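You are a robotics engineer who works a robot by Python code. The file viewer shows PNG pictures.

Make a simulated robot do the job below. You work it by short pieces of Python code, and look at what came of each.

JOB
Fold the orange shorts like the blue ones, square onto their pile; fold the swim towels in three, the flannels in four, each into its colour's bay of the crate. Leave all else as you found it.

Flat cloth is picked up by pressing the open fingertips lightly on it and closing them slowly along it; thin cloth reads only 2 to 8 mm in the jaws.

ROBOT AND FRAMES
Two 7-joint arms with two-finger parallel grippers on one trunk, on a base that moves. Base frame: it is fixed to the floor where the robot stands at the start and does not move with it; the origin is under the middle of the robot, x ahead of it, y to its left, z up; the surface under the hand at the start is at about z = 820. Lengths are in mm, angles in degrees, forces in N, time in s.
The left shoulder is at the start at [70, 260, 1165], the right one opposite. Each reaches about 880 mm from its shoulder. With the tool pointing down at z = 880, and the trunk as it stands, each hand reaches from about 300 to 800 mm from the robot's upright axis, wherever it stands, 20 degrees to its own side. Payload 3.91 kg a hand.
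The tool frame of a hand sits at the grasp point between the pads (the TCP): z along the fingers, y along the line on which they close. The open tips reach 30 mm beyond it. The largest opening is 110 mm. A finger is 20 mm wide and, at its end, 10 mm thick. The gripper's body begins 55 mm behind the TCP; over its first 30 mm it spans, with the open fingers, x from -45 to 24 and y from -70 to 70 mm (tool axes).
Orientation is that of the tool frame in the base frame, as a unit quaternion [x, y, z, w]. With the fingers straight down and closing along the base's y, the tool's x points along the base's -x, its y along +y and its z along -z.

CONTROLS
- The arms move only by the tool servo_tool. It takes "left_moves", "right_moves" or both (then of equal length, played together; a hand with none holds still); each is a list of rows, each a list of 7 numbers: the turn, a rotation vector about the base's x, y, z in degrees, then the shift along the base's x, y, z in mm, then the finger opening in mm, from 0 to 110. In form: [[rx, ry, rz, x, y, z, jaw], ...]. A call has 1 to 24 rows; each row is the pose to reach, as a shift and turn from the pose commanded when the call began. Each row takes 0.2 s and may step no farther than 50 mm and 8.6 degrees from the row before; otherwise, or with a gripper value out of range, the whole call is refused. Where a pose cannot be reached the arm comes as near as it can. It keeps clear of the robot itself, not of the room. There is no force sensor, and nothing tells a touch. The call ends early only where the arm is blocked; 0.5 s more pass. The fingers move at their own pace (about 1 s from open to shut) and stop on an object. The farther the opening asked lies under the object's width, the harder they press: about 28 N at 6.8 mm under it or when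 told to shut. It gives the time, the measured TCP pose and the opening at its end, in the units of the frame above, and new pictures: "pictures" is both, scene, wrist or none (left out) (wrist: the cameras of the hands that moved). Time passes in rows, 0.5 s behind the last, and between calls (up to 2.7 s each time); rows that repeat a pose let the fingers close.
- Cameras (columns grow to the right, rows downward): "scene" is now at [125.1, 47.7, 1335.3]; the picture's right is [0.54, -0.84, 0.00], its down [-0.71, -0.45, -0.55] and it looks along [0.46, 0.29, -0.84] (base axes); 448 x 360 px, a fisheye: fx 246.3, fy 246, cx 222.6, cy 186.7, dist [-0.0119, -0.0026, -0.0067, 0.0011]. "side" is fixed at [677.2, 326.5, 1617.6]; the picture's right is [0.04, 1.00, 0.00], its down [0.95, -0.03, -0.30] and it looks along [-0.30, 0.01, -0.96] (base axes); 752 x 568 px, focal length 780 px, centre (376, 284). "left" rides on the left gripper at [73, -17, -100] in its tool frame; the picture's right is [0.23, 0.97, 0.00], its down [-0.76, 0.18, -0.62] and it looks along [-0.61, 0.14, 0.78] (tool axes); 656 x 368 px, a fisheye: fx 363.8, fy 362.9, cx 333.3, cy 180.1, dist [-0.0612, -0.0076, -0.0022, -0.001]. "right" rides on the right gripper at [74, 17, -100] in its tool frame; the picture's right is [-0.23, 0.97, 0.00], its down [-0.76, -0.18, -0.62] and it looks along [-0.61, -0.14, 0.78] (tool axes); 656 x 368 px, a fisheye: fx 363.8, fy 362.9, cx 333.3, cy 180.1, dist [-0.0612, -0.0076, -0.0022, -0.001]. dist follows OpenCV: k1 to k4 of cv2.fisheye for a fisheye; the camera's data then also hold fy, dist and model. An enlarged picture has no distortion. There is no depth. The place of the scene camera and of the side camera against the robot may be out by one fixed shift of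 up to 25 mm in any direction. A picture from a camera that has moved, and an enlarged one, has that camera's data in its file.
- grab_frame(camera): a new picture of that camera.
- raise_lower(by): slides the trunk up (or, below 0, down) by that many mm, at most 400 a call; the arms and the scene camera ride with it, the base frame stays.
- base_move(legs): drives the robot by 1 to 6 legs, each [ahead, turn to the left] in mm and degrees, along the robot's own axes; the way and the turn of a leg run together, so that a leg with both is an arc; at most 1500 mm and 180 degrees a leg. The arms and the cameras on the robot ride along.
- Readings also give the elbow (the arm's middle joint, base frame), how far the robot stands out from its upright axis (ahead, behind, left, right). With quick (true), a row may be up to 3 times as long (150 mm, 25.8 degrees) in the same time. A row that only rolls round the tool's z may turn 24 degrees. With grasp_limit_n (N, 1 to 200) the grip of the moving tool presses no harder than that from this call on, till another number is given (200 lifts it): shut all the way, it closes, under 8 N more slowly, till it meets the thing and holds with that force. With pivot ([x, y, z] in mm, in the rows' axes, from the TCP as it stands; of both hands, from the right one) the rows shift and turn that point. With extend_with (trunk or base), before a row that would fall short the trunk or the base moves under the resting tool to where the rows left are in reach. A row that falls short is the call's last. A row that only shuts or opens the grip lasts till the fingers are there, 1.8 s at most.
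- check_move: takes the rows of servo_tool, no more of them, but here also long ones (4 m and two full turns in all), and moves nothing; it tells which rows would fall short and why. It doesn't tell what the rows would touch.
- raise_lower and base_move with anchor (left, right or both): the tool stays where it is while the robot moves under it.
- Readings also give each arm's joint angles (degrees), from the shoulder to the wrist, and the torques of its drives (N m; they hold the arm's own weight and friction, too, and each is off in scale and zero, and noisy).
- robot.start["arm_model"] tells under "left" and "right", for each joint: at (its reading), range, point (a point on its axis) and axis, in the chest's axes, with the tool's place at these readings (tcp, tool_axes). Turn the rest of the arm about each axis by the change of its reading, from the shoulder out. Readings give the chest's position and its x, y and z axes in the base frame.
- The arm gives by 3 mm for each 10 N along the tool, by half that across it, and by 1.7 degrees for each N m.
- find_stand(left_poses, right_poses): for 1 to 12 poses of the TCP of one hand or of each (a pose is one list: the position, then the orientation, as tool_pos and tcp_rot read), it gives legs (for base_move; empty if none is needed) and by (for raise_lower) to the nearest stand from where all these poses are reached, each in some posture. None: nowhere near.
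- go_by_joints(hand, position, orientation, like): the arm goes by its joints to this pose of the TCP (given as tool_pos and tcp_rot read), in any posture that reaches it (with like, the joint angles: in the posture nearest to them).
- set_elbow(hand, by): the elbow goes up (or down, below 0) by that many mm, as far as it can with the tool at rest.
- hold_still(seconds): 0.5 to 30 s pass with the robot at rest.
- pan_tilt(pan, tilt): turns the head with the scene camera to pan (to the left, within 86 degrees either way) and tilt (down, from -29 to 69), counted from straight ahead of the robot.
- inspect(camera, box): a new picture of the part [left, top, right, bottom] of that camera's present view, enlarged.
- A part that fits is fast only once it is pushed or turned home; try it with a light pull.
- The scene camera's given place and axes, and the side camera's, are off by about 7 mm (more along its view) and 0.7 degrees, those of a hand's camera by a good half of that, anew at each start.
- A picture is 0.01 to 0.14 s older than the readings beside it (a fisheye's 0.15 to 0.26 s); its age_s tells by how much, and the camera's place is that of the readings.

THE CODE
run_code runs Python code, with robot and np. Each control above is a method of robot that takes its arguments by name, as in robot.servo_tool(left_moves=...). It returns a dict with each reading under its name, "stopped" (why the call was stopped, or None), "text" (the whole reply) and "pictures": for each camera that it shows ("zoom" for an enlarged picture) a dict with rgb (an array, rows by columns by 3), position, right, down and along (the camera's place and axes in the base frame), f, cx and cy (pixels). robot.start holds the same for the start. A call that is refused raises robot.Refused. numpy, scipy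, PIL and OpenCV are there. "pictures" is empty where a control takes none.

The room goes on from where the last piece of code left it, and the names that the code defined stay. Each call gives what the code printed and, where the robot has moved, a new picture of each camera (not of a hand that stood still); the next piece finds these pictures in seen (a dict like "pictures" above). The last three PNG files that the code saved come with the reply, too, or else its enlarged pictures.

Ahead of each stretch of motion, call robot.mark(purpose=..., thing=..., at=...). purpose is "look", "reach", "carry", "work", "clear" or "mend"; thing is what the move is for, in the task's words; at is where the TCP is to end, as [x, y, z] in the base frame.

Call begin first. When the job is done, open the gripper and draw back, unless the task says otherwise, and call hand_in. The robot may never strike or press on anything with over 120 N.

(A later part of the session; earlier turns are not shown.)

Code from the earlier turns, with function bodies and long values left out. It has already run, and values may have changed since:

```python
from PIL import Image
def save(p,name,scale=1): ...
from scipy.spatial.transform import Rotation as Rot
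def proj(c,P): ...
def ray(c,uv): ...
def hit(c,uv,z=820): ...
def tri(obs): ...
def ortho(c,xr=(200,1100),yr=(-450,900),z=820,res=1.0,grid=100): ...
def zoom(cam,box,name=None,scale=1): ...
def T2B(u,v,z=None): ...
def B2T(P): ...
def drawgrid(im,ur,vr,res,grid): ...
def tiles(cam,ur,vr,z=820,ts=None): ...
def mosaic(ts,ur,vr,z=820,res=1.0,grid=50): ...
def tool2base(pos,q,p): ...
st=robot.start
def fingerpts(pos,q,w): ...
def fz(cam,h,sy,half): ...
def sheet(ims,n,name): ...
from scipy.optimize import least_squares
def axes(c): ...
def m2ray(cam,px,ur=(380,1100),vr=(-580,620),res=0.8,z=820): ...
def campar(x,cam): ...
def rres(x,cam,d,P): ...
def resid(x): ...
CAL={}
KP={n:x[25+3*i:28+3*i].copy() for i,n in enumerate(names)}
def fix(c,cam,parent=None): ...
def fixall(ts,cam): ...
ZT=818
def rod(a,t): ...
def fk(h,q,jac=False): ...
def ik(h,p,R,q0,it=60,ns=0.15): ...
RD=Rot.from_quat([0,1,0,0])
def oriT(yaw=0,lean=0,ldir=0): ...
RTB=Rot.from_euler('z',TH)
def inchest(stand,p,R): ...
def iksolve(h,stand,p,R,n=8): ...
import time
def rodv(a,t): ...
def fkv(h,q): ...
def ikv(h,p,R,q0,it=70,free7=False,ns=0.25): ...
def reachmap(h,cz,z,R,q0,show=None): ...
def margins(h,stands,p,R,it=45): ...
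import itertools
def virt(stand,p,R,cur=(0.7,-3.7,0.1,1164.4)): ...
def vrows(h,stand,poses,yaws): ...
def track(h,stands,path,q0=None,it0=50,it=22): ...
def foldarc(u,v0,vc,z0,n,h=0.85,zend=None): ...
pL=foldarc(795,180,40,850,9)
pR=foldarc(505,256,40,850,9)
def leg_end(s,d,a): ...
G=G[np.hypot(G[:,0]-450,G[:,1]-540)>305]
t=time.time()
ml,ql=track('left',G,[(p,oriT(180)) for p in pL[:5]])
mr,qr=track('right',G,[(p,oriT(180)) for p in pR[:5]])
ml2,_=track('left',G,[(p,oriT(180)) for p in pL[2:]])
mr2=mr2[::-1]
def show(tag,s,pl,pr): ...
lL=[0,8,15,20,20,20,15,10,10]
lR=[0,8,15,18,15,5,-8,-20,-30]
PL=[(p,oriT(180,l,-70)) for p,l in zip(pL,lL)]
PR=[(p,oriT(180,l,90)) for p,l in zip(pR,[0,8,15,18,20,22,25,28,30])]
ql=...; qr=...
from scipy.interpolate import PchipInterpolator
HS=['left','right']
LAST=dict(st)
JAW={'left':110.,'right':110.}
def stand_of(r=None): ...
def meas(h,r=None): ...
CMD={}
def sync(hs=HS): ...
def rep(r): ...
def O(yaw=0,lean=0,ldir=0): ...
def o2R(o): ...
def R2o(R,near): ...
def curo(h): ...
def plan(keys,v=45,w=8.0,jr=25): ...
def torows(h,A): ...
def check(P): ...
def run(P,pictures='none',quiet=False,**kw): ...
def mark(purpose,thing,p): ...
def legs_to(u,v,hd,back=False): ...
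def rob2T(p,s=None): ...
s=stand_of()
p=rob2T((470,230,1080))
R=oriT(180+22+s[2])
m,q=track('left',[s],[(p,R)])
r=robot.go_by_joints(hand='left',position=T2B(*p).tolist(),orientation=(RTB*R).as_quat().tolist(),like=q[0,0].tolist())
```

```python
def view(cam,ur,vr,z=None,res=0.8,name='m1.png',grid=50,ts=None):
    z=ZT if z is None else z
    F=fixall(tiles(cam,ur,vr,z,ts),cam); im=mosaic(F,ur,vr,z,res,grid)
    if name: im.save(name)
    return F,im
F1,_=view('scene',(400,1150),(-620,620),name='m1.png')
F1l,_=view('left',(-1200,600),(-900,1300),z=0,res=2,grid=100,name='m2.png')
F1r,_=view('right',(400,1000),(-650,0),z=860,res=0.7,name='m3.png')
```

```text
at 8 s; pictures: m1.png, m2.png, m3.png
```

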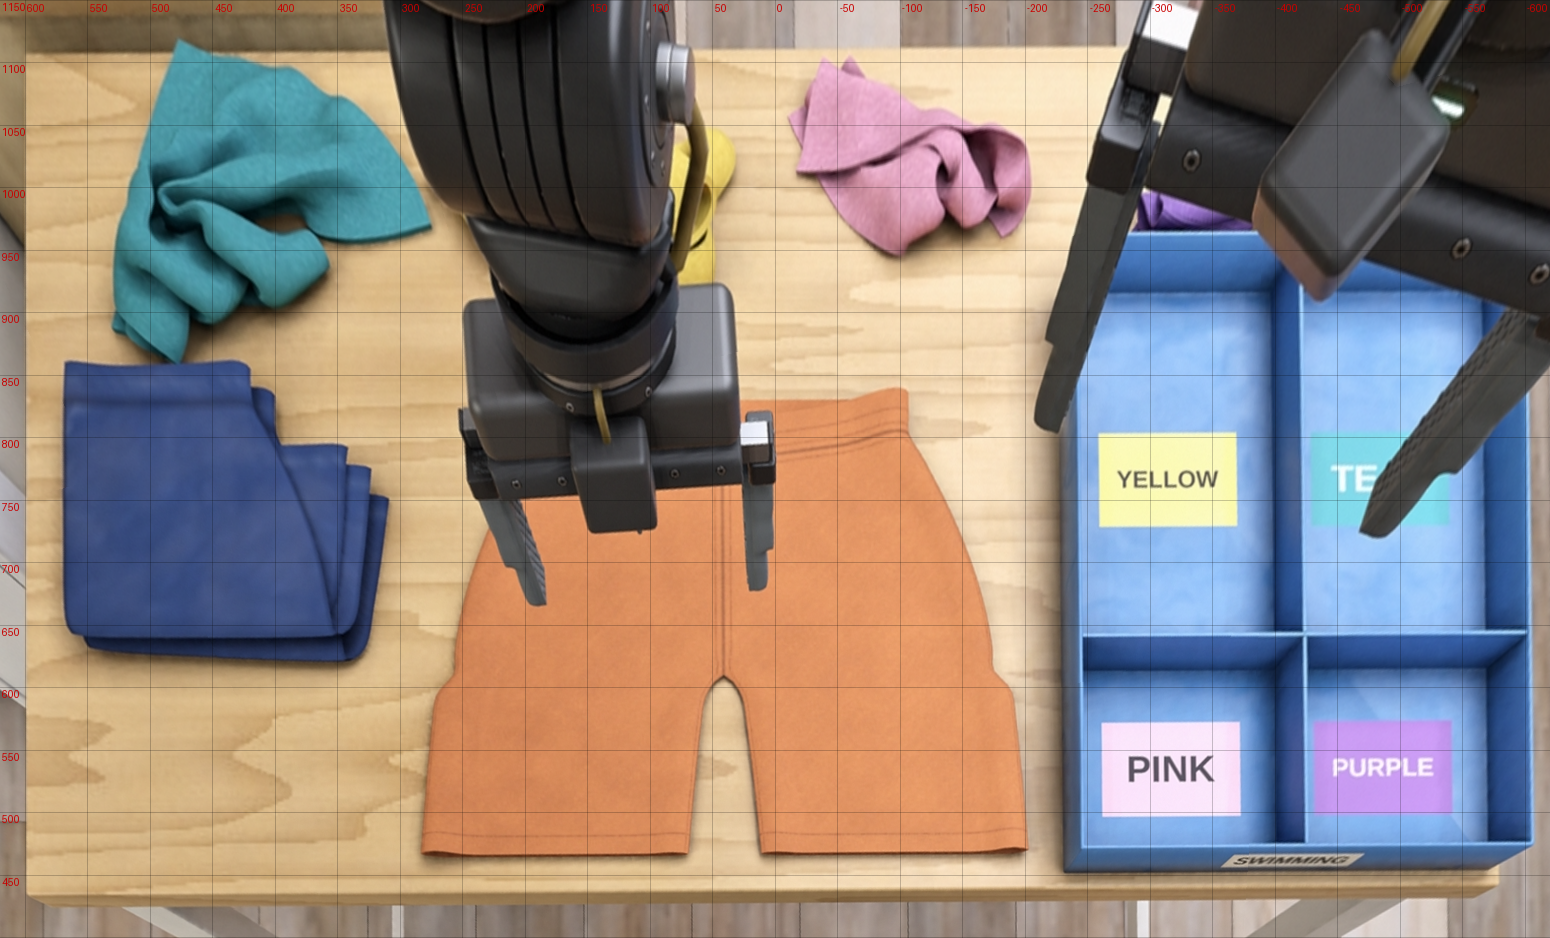

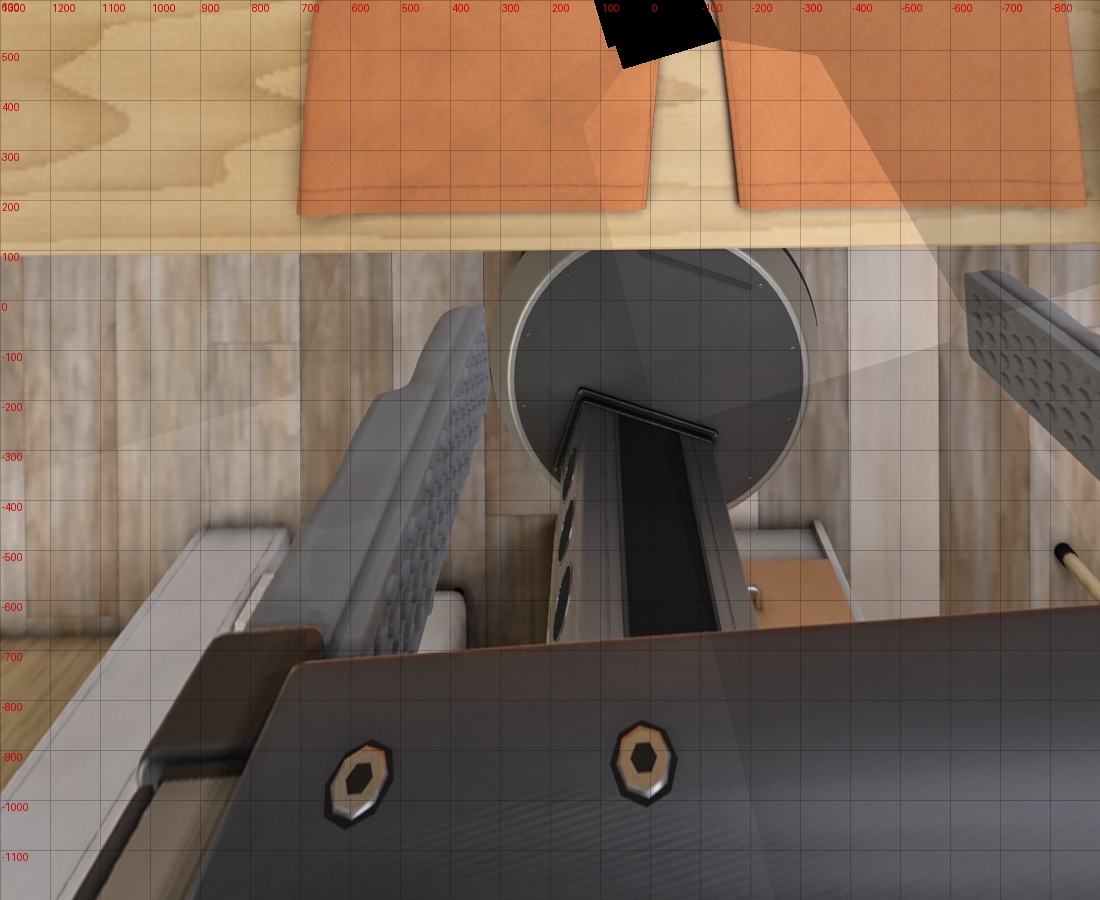

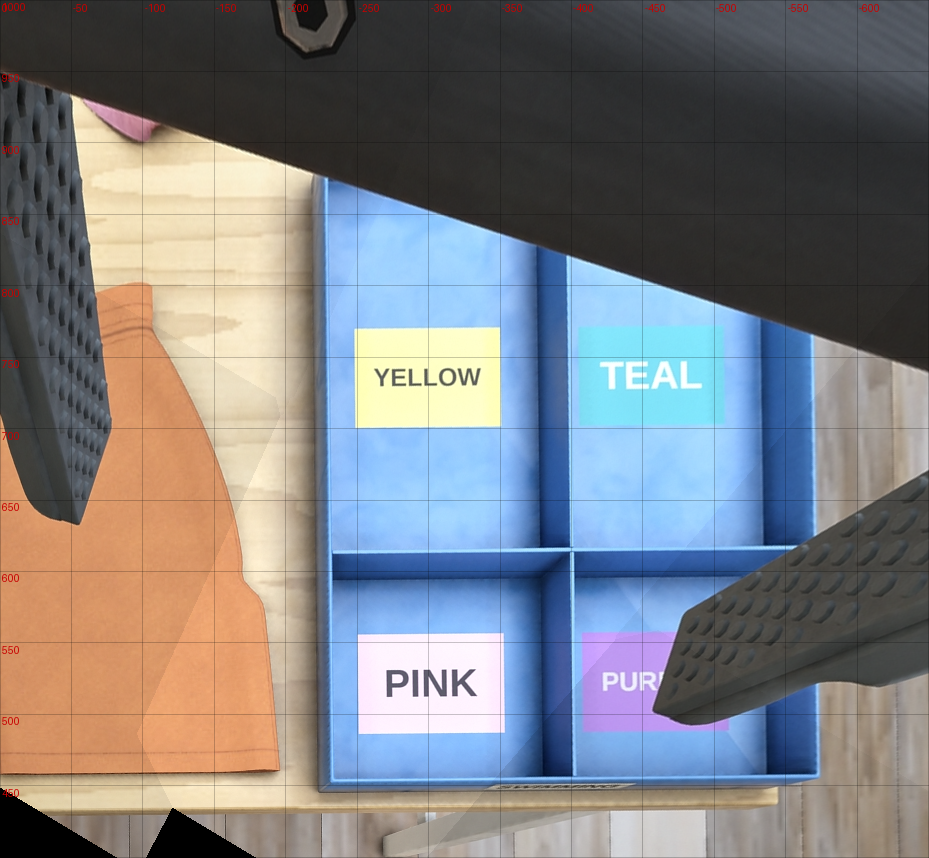

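```python
lg=legs_to(212,316,-22);print(lg)
mark('reach','orange shorts',(795,180,850))
r=robot.base_move(legs=lg);rep(r);sync()
r=robot.pan_tilt(pan=0,tilt=64);rep(r)
```

```text
[[0, np.float64(74.5)], [np.float64(383.9), 0], [0, np.float64(-78.4)]]
t 16.9 stand [ 220.1  317.6  -22.9 1361.9]
  left [ 738.9  343.1 1078.7] err [221.2 274.2  -1.3] ang 4.7 w 110.0 q [ 106   31 -120  116  -65    4   14]
  right [ 631.1  124.3 1257.9] err [202.7 282.6   0.2] ang 4.6 w 109.9 q [ 124    3 -105  102  -70   31 -170]
t 18.3 stand [ 220.1  317.6  -22.8 1362.1]
  left [ 738.7  342.8 1078.8] err [-0.2 -0.3  0.1] ang 0.1 w 110.0 q [ 106   30 -120  116  -65    4   14]
  right [ 631.1  123.9 1257.9] err [-0.  -0.4  0. ] ang 0.4 w 109.9 q [ 124    3 -105  102  -70   31 -170]
at 18 s; pictures: scene, right, left, side
```

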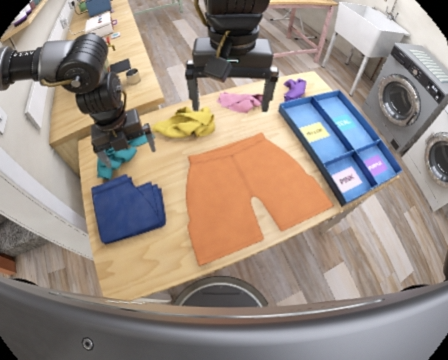

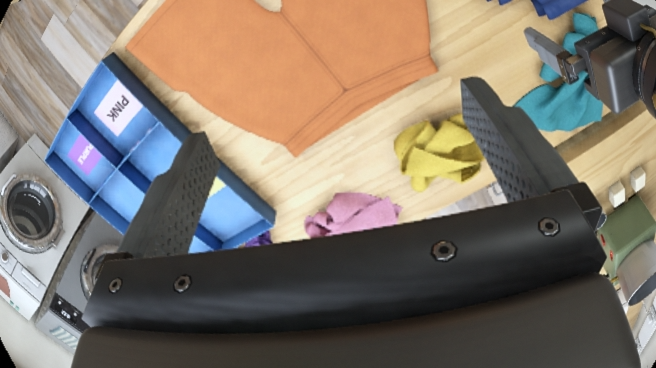

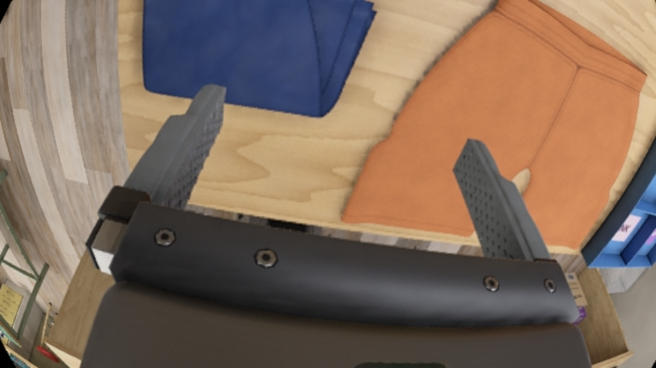

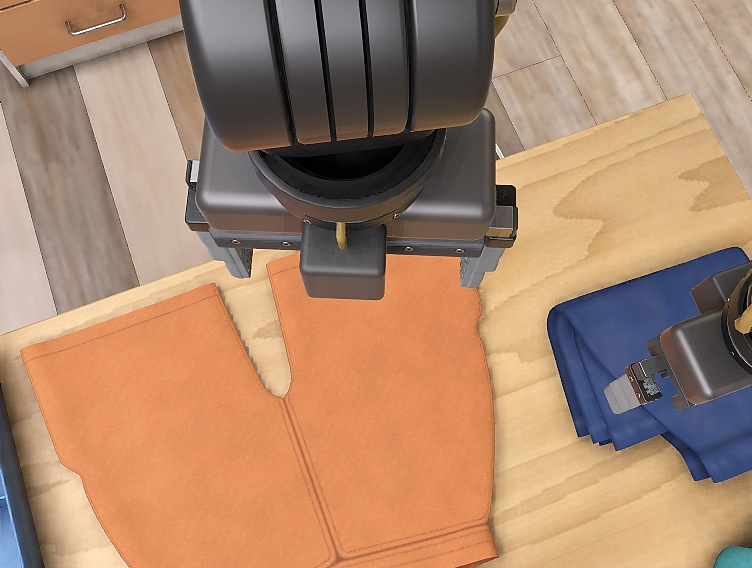

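```python
UR=(400,1150);VR=(-620,620)
F2,_=view('scene',UR,VR,name='m1.png')
F2l,_=view('left',UR,VR,name='m2.png')
F2r,_=view('right',UR,VR,name='m3.png')
```

```text
at 18 s; pictures: m1.png, m2.png, m3.png
```

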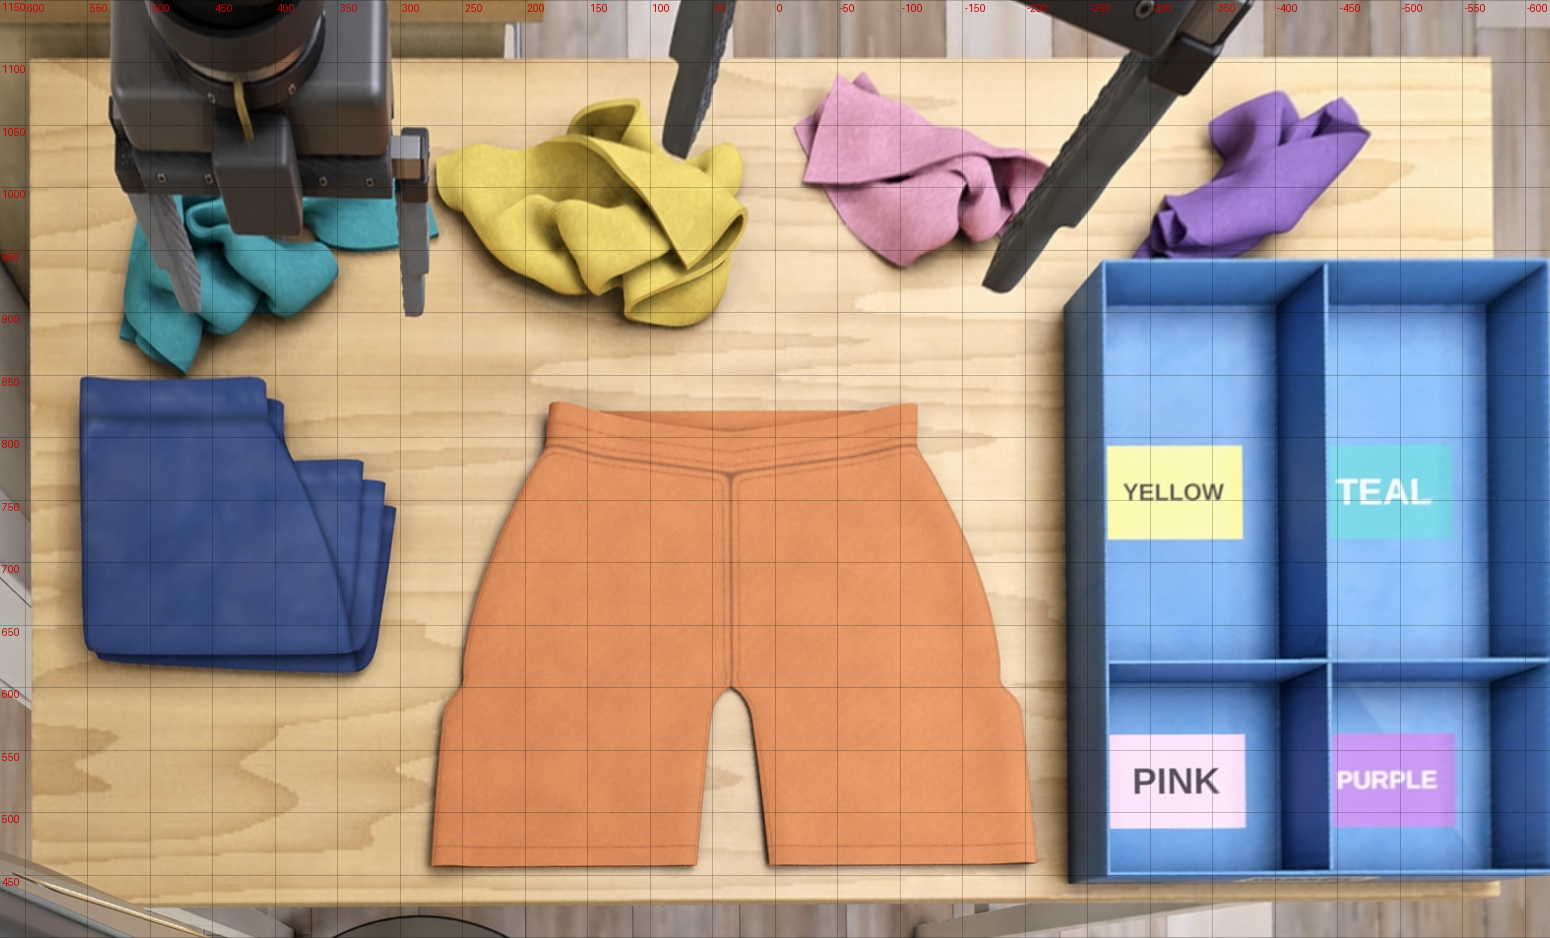

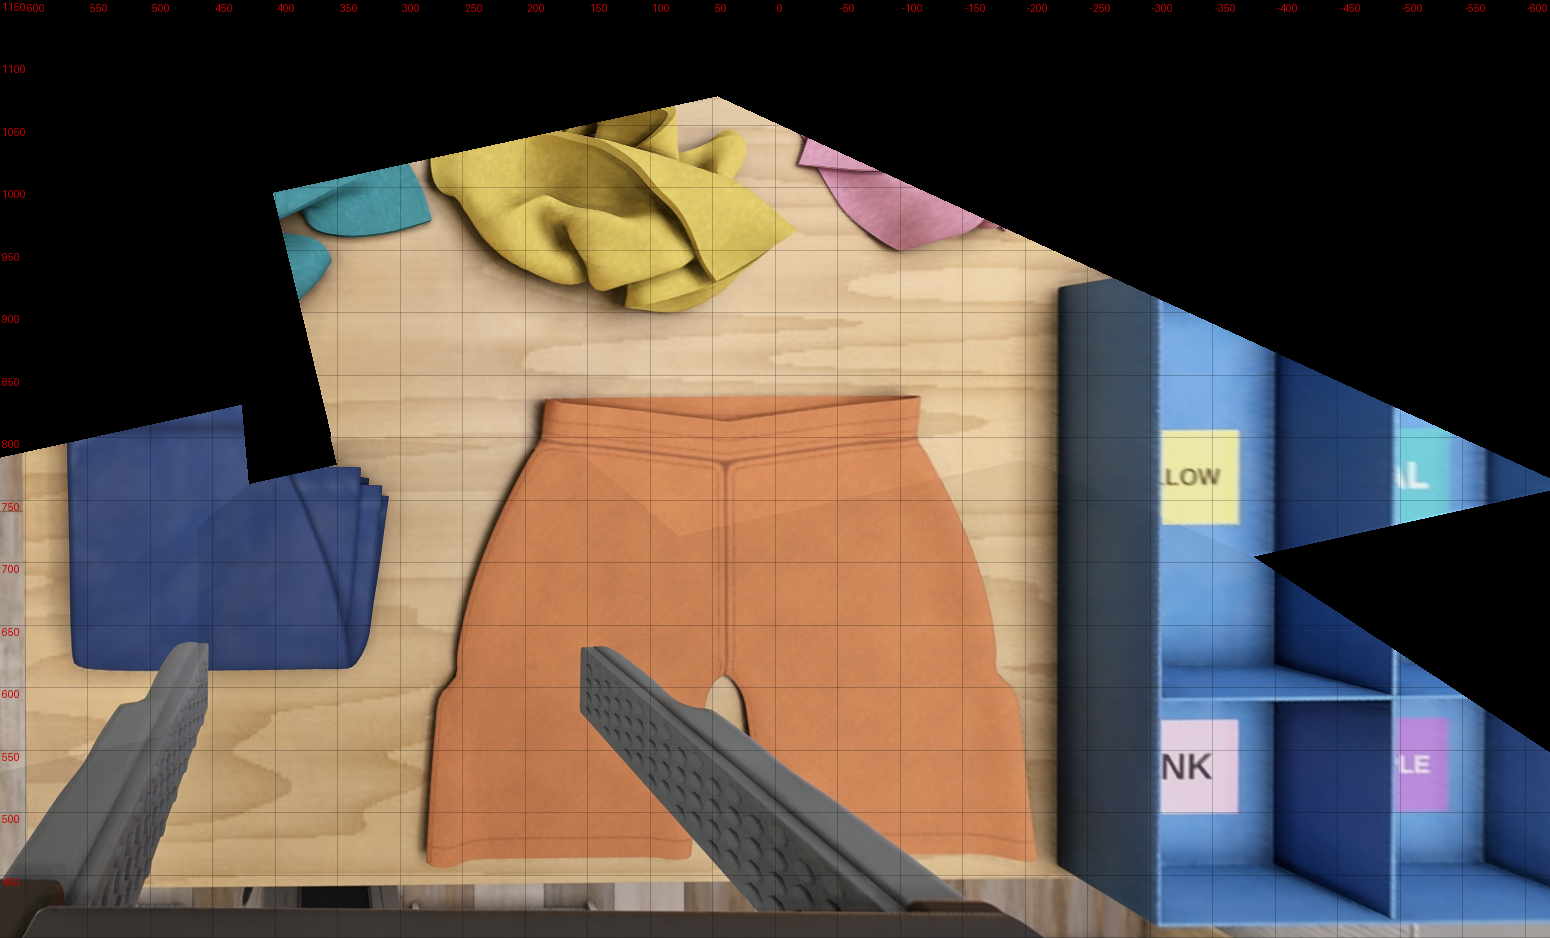

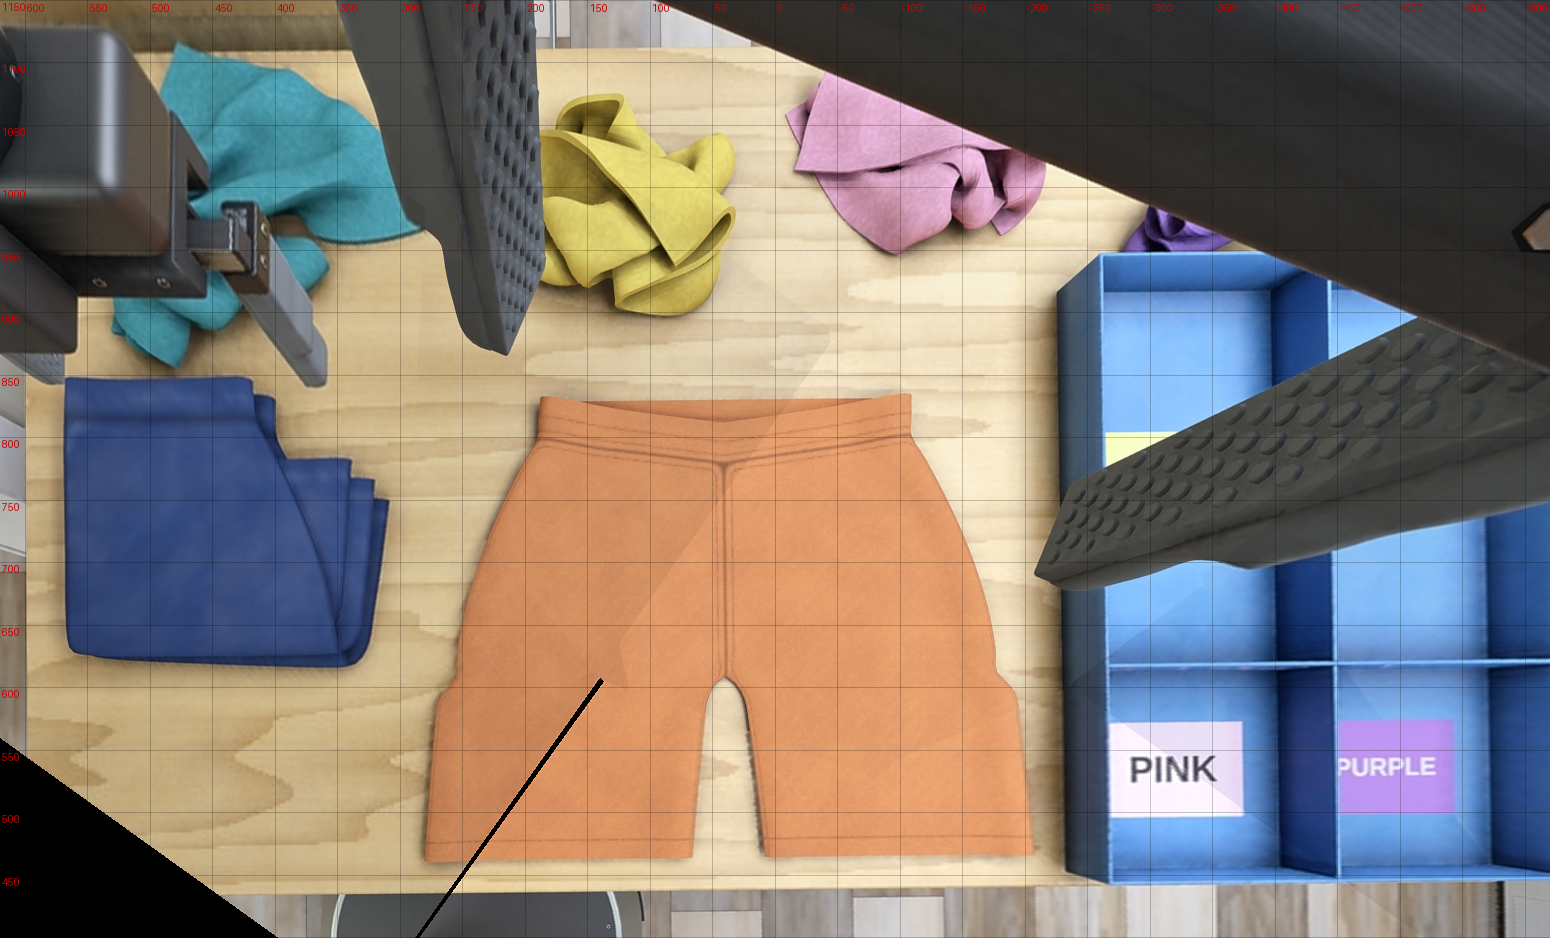

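```python
def px2T(px,ur,vr,res,z): return np.array([ur[1]-res*px[1],vr[1]-res*px[0],z])
def pxray(F,px,ur,vr,res,z):
    d=T2B(*px2T(px,ur,vr,res,z))-F[0]['position'];return d/np.linalg.norm(d)
def refit(cam,F,obs,ur,vr,res,z,sp=10,sr=0.4):
    c=F[0];D=np.array([pxray(F,px,ur,vr,res,z) for n,px in obs.items()]);P=np.array([KP[n] for n in obs])
    def f(x):
        d=Rot.from_rotvec(np.radians(x[3:])).apply(D);e=P-c['position']-x[:3];e=e-d*(e*d).sum(1,keepdims=True)
        return np.r_[e.ravel()/1.2,x[:3]/sp,x[3:]/sr]
    x=least_squares(f,np.zeros(6),loss='soft_l1').x;A=axes(c)
    print(x[:3],x[3:].round(2).tolist(),np.linalg.norm(f(x)[:-6].reshape(-1,3),axis=1)*1.2)
    CAL[cam]['dp']=CAL[cam]['dp']+A.T@x[:3];CAL[cam]['dr']=CAL[cam]['dr']+A.T@x[3:]
refit('scene',F2,dict(A=(431,865),B=(697,865),C=(769,865),D=(1037,862),cr=(731,686),wl=(550,402),b1=(364,461),b2=(386,482),b3=(396,507),pk1=(1246,827),cb=(1069,883),ct=(1108,874),cd=(1108,662),cf=(1105,261),tl=(438,238),yl=(686,268)),UR,VR,0.8,ZT)
F2,_=view('scene',UR,VR,name=None)
mosaic(F2,(440,860),(-220,320),824,0.4,25).save('m1.png')
mosaic(F2,(840,1130),(-520,560),830,0.6,50).save('m2.png')
print(curo('left'),curo('right'))
```

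```text
[7.7 7.3 0.6] [-0.07, 0.05, 0.11] [0.2 0.6 0.6 0.2 0.4 1.9 1.  0.8 0.3 0.7 0.3 1.1 0.6 0.8 0.6 2.5]
[-180.8    0.     0.2] [-22.9  -0.2  -0.2]
at 18 s; pictures: m1.png, m2.png
```

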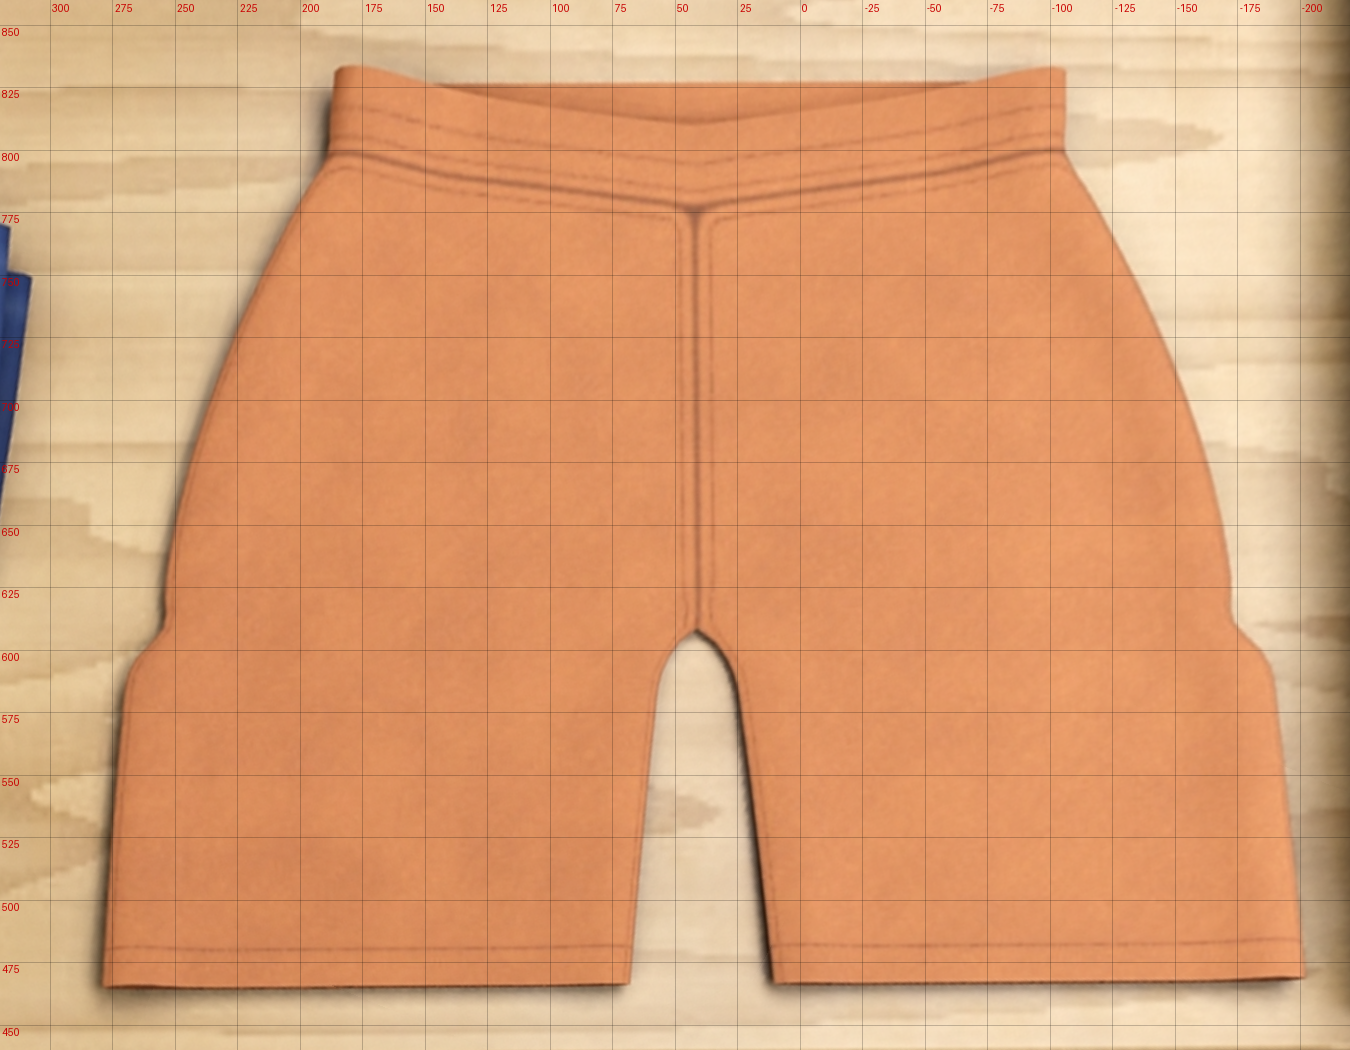

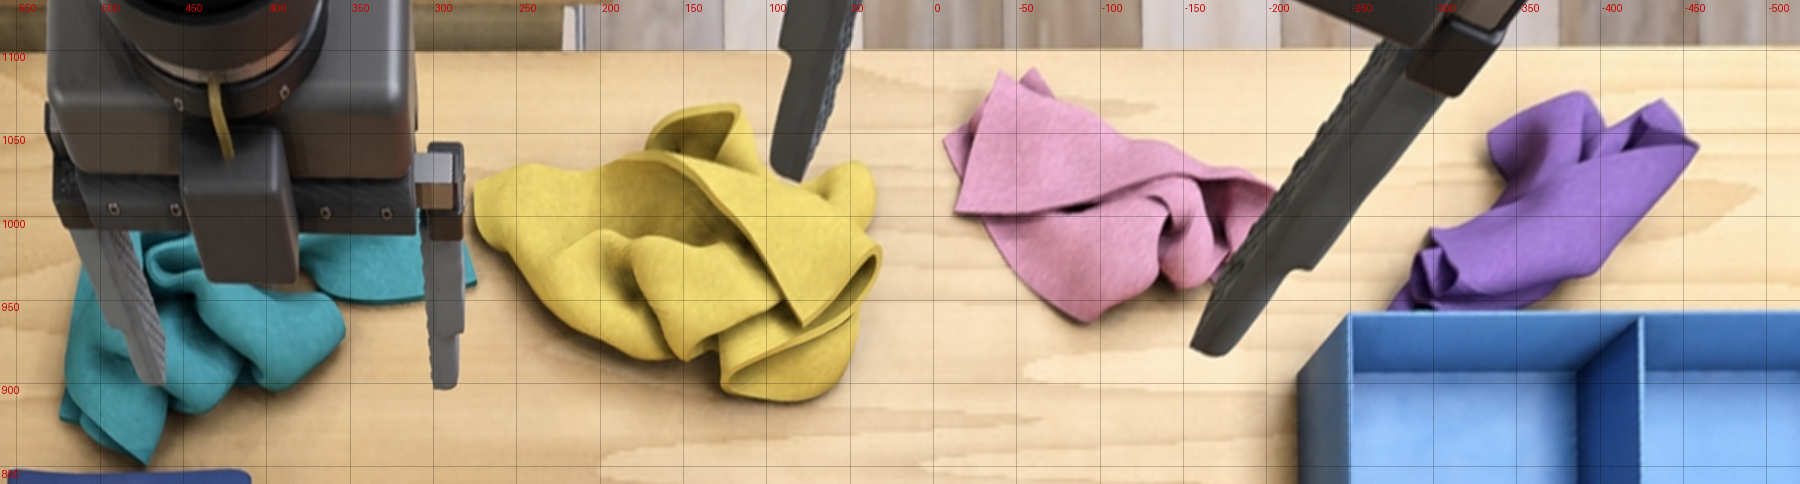

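```python
gL=np.array([800,168,848.5]);gR=np.array([505,257,848.5])
up=lambda p,h:np.array(p,float)+[0,0,h]
P=plan([dict(left=((790,280,1030),O(-180),80),right=((530,170,1100),O(-105),80)),
        dict(left=(up(gL,50),O(-180),50),right=(up(gR,50),O(-180),50)),
        dict(left=(up(gL,8),None,None),right=(up(gR,8),None,None),v=30),
        dict(left=(gL,None,None),right=(gR,None,None),v=6)])
if check(P):
    mark('reach','orange shorts',gL); r=run(P)
```

```text
check(24 rows): every row is in reach
t 23.5 stand [ 220.1  317.6  -22.8 1361.3]
  left [800.8 168.7 852.7] err [0.8 0.7 4.2] ang 0.5 w 49.5 q [  74   -4 -126   43  -54   12  -11]
  right [504.6 257.  851.5] err [-0.4 -0.   3. ] ang 0.6 w 50.2 q [  67  -16 -121   92  -67  -22   -3]
at 23 s; pictures: scene, right, left, side
```

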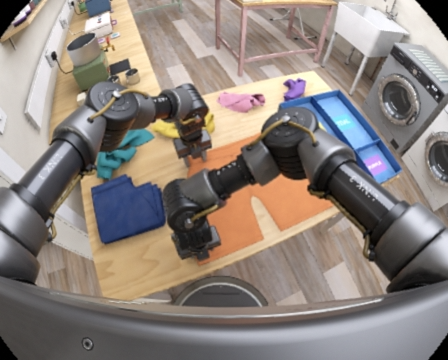

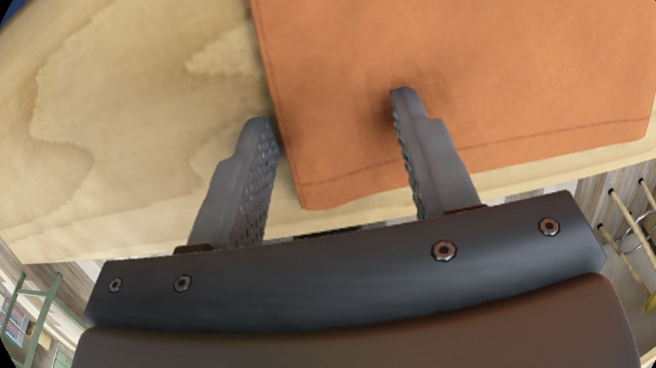

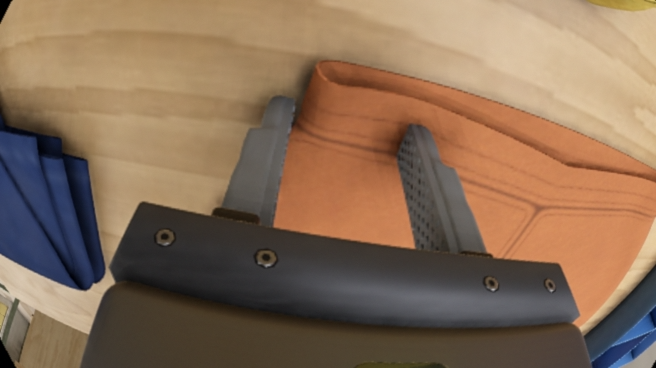

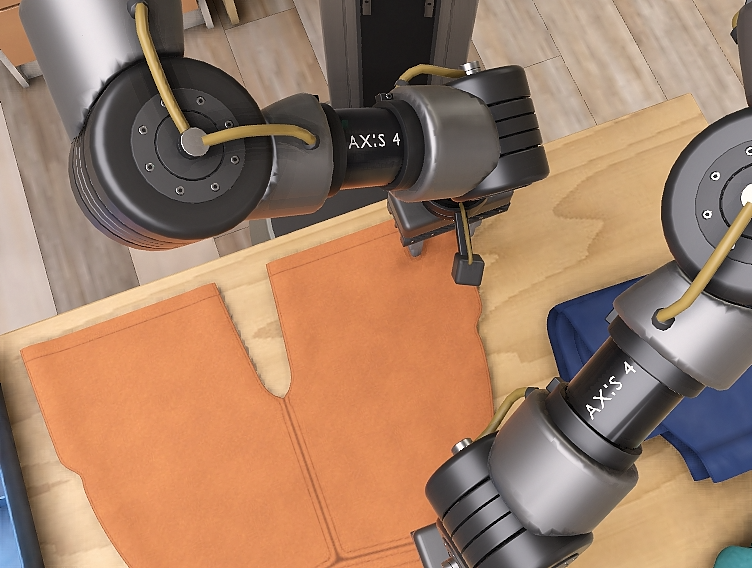

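```python
gL2=np.array([800,150,850.3]);gR2=np.array([505,239,849.7])
P=plan([dict(left=(gL2,None,0),right=(gR2,None,0),n=7),dict(left=(None,None,0),right=(None,None,0),n=2)])
mark('work','orange shorts',gL2); r=run(P)
sheet([Image.fromarray(zoom(h,[220,20,460,240])['rgb']) for h in HS],2,'m1.png')
```

```text
t 30.5 stand [ 220.1  317.6  -22.8 1360.9]
  left [800.2 151.7 853.8] err [0.2 1.7 3.5] ang 0.3 w 8.9 q [  73   -9 -128   35  -54   17  -12]
  right [504.8 239.2 851.5] err [-0.2  0.2  1.8] ang 0.5 w 4.0 q [  68  -13 -121   95  -66  -24   -4]
at 31 s; pictures: scene, right, left, side, m1.png
```

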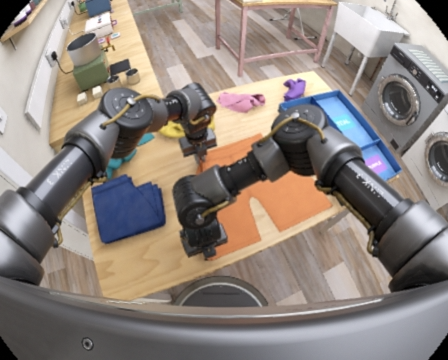

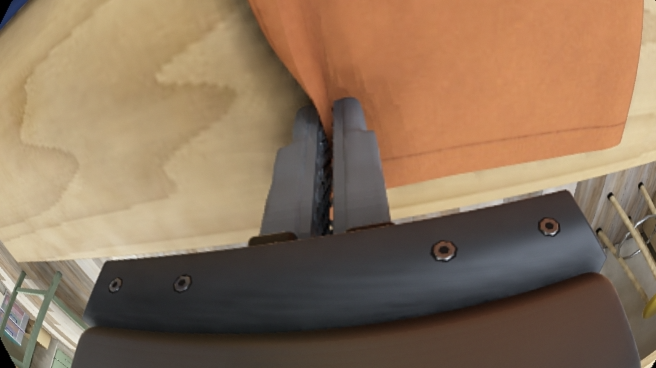

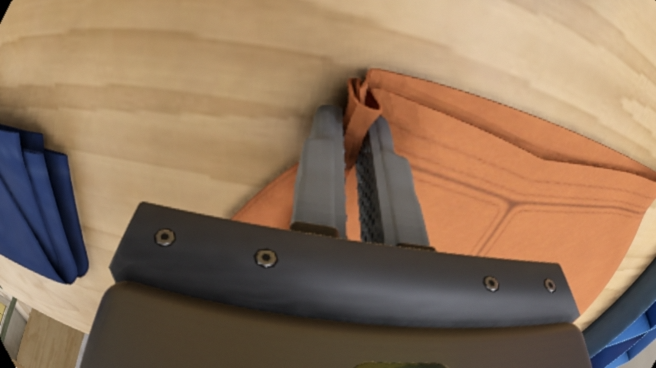

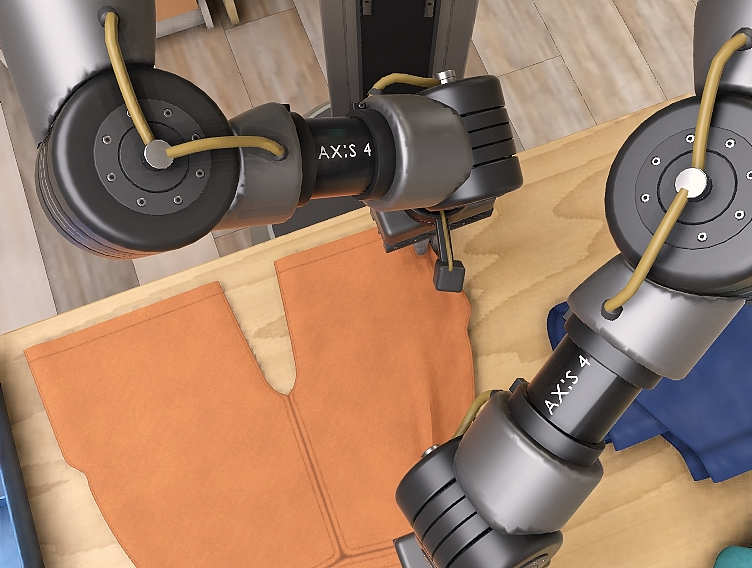

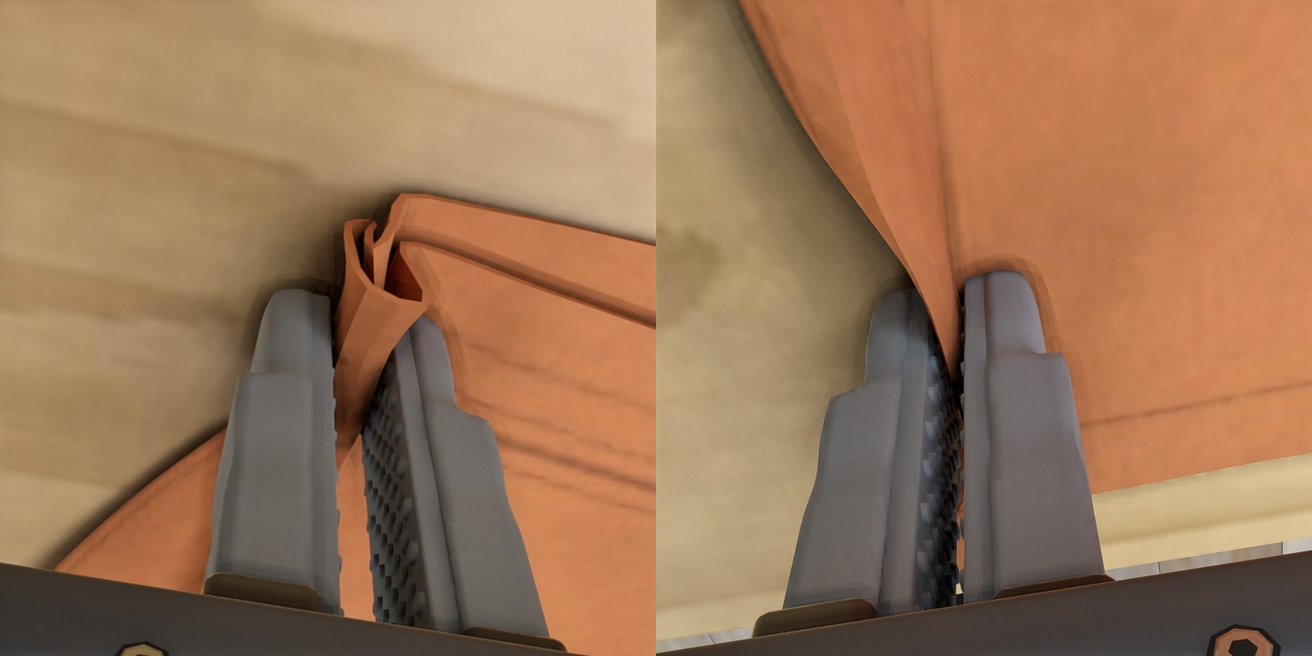

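```python
def tcp(tip,o): return np.array(tip,float)-30*o2R(o).apply([0,0,1])
def arc(t0,t1,a,h=0.85,z0=None):
    t0=np.array(t0,float);t1=np.array(t1,float);a=np.radians(a);r=np.linalg.norm((t1-t0)[:2])/2
    return t0+(t1-t0)*(1-np.cos(a))/2+[0,0,h*r*np.sin(a)]
tL0=(800,150,823);tL1=(800,-60,830);tR0=(505,239,822);tR1=(506,-147,830)
keys=[]
for a,ll,lr in zip([15,35,60,90],[5,12,20,20],[4,11,17,20]):
    oL=O(-180,ll,-70);oR=O(-180,lr,90)
    keys.append(dict(left=(tcp(arc(tL0,tL1,a),oL),oL,0),right=(tcp(arc(tR0,tR1,a),oR),oR,0),v=28))
P=plan(keys)
if check(P):
    mark('work','orange shorts',P['left'][-1][:3]); r=run(P)
```

```text
check(11 rows): every row is in reach
t 34.0 stand [ 220.1  317.6  -22.8 1361.4]
  left [795.6  53.7 943.6] err [-0.9 -0.9 -0.3] ang 0.2 w 7.8 q [  81   -2 -113   57  -46   -1   -5]
  right [ 504.2   34.3 1018.6] err [-1.3 -1.4  0.4] ang 0.4 w 4.0 q [  86   36 -106  125  -58   -5  -27]
at 34 s; pictures: scene, right, left, side
```

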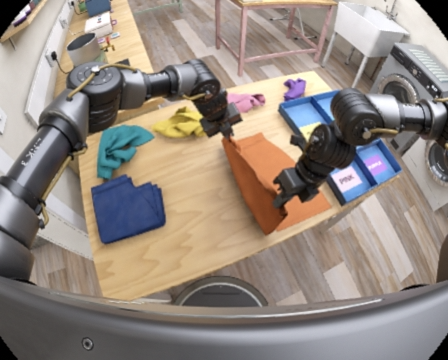

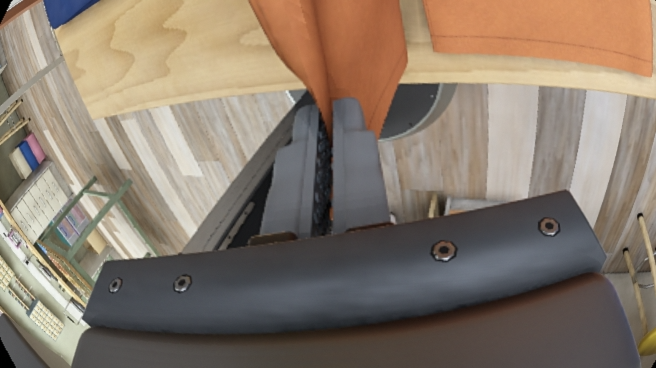

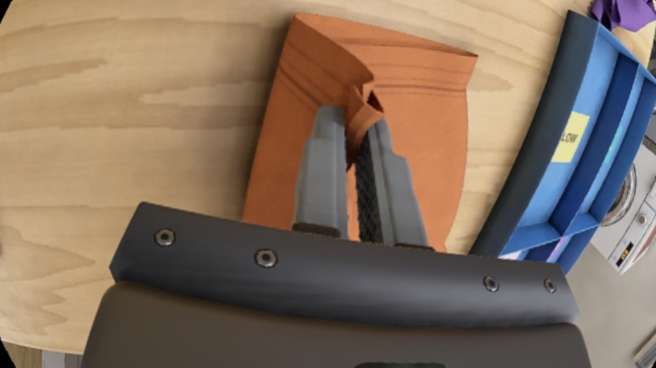

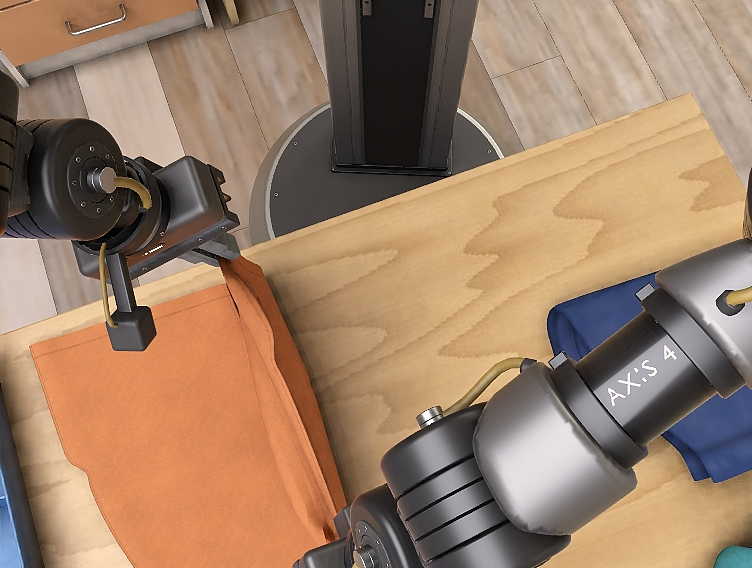

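```python
mark('work','orange shorts',CMD['left'][0])
r=robot.base_move(legs=[[90,-25]],anchor='both');rep(r);sync()
Fs,a=view('scene',(440,860),(-230,120),824,0.5,None,25)
Fd,b=view('side',(440,860),(-230,120),824,0.5,None,25)
sheet([a,b],2,'m1.png')
```

```text
STOPPED stopped in leg 1: the robot was blocked (the scanner: something stands in the base's way); the commanded pose is now the measured one
t 38.5 stand [ 249.2  300.1  -32.2 1359.7]
  left [796.   54.  943.3] err [-0.5 -0.7 -0.6] ang 0.2 w 7.8 q [  82   16 -112   82  -47  -14    6]
  right [ 504.1   33.9 1018.2] err [-1.4 -1.8 -0. ] ang 0.4 w 4.0 q [  86   24 -106  123  -59   -4  -27]
at 39 s; pictures: scene, side, m1.png
```

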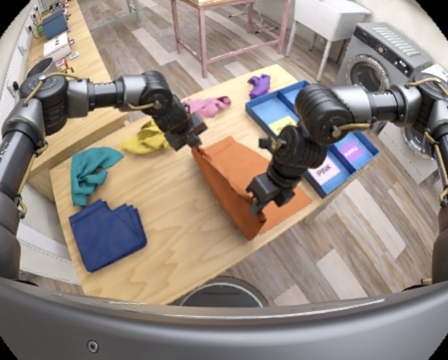

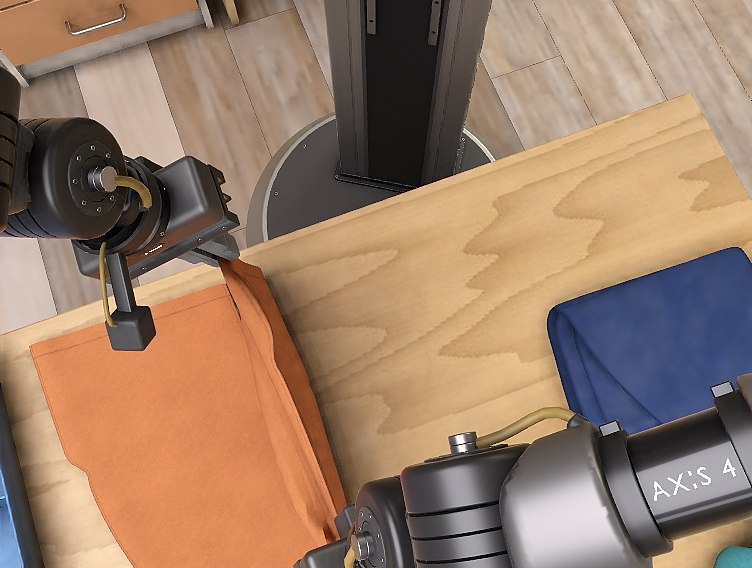

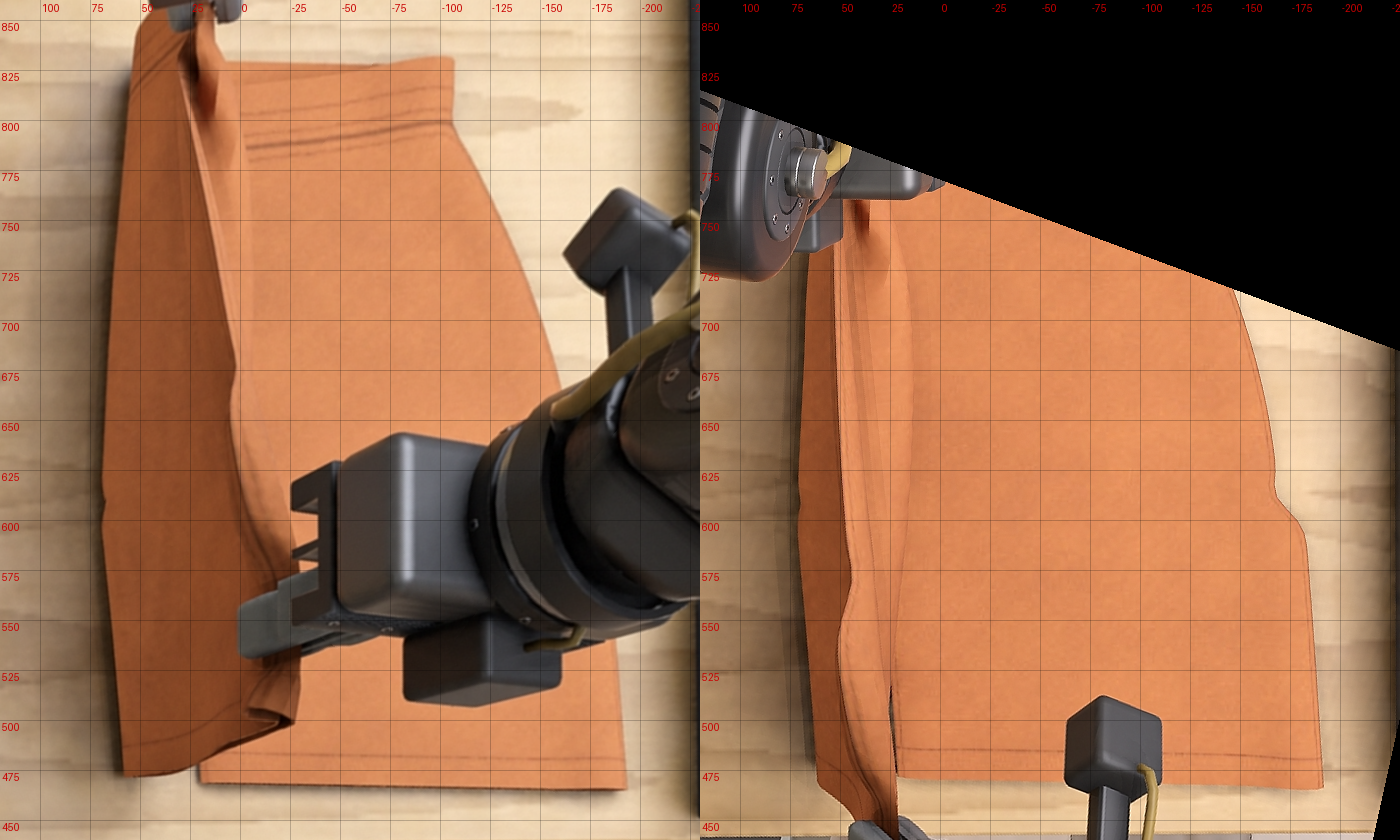

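```python
mark('work','orange shorts',CMD['left'][0])
r=robot.base_move(legs=[[0,-16],[45,0]],anchor='both');rep(r);sync()
tL1=(801,-61,828);tR1=(506,-144,828)
keys=[]
for a,ll,lr in zip([115,140,162,180],[12,3,-6,-12],[22,26,30,32]):
    oL=O(-180,ll,-90);oR=O(-180,lr,90)
    keys.append(dict(left=(tcp(arc(tL0,tL1,a),oL),oL,0),right=(tcp(arc(tR0,tR1,a),oR),oR,0),v=28))
P=plan(keys);ok=check(P)
if ok and not r['stopped']:
    mark('work','orange shorts',P['left'][-1][:3]); r=run(P)
    Fs,a=view('scene',(440,860),(-230,120),826,0.5,None,25)
    Fd,b=view('side',(440,860),(-230,120),826,0.5,None,25)
    sheet([a,b],2,'m1.png')
```

```text
STOPPED stopped in leg 1: the robot was blocked (the scanner: something stands in the base's way); the commanded pose is now the measured one
t 41.5 stand [ 244.6  300.4  -33.6 1359.7]
  left [795.9  55.  943.9] err [-0.1  1.   0.6] ang 0.1 w 7.8 q [  82   18 -112   84  -47  -15    7]
  right [ 504.9   34.1 1017.7] err [ 0.8  0.2 -0.5] ang 0.1 w 4.0 q [  86   23 -106  122  -60   -3  -28]
check(10 rows): left hand would fall short: row 8, 9, 10 (row 8: the arm is stretched; short by 18.0 mm and 4.0 degrees; the last pose is in reach with the trunk moved by -250.0 mm; with extend_with the robot looks for a place from which the rows are in reach)
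at 41 s; pictures: scene, side
```

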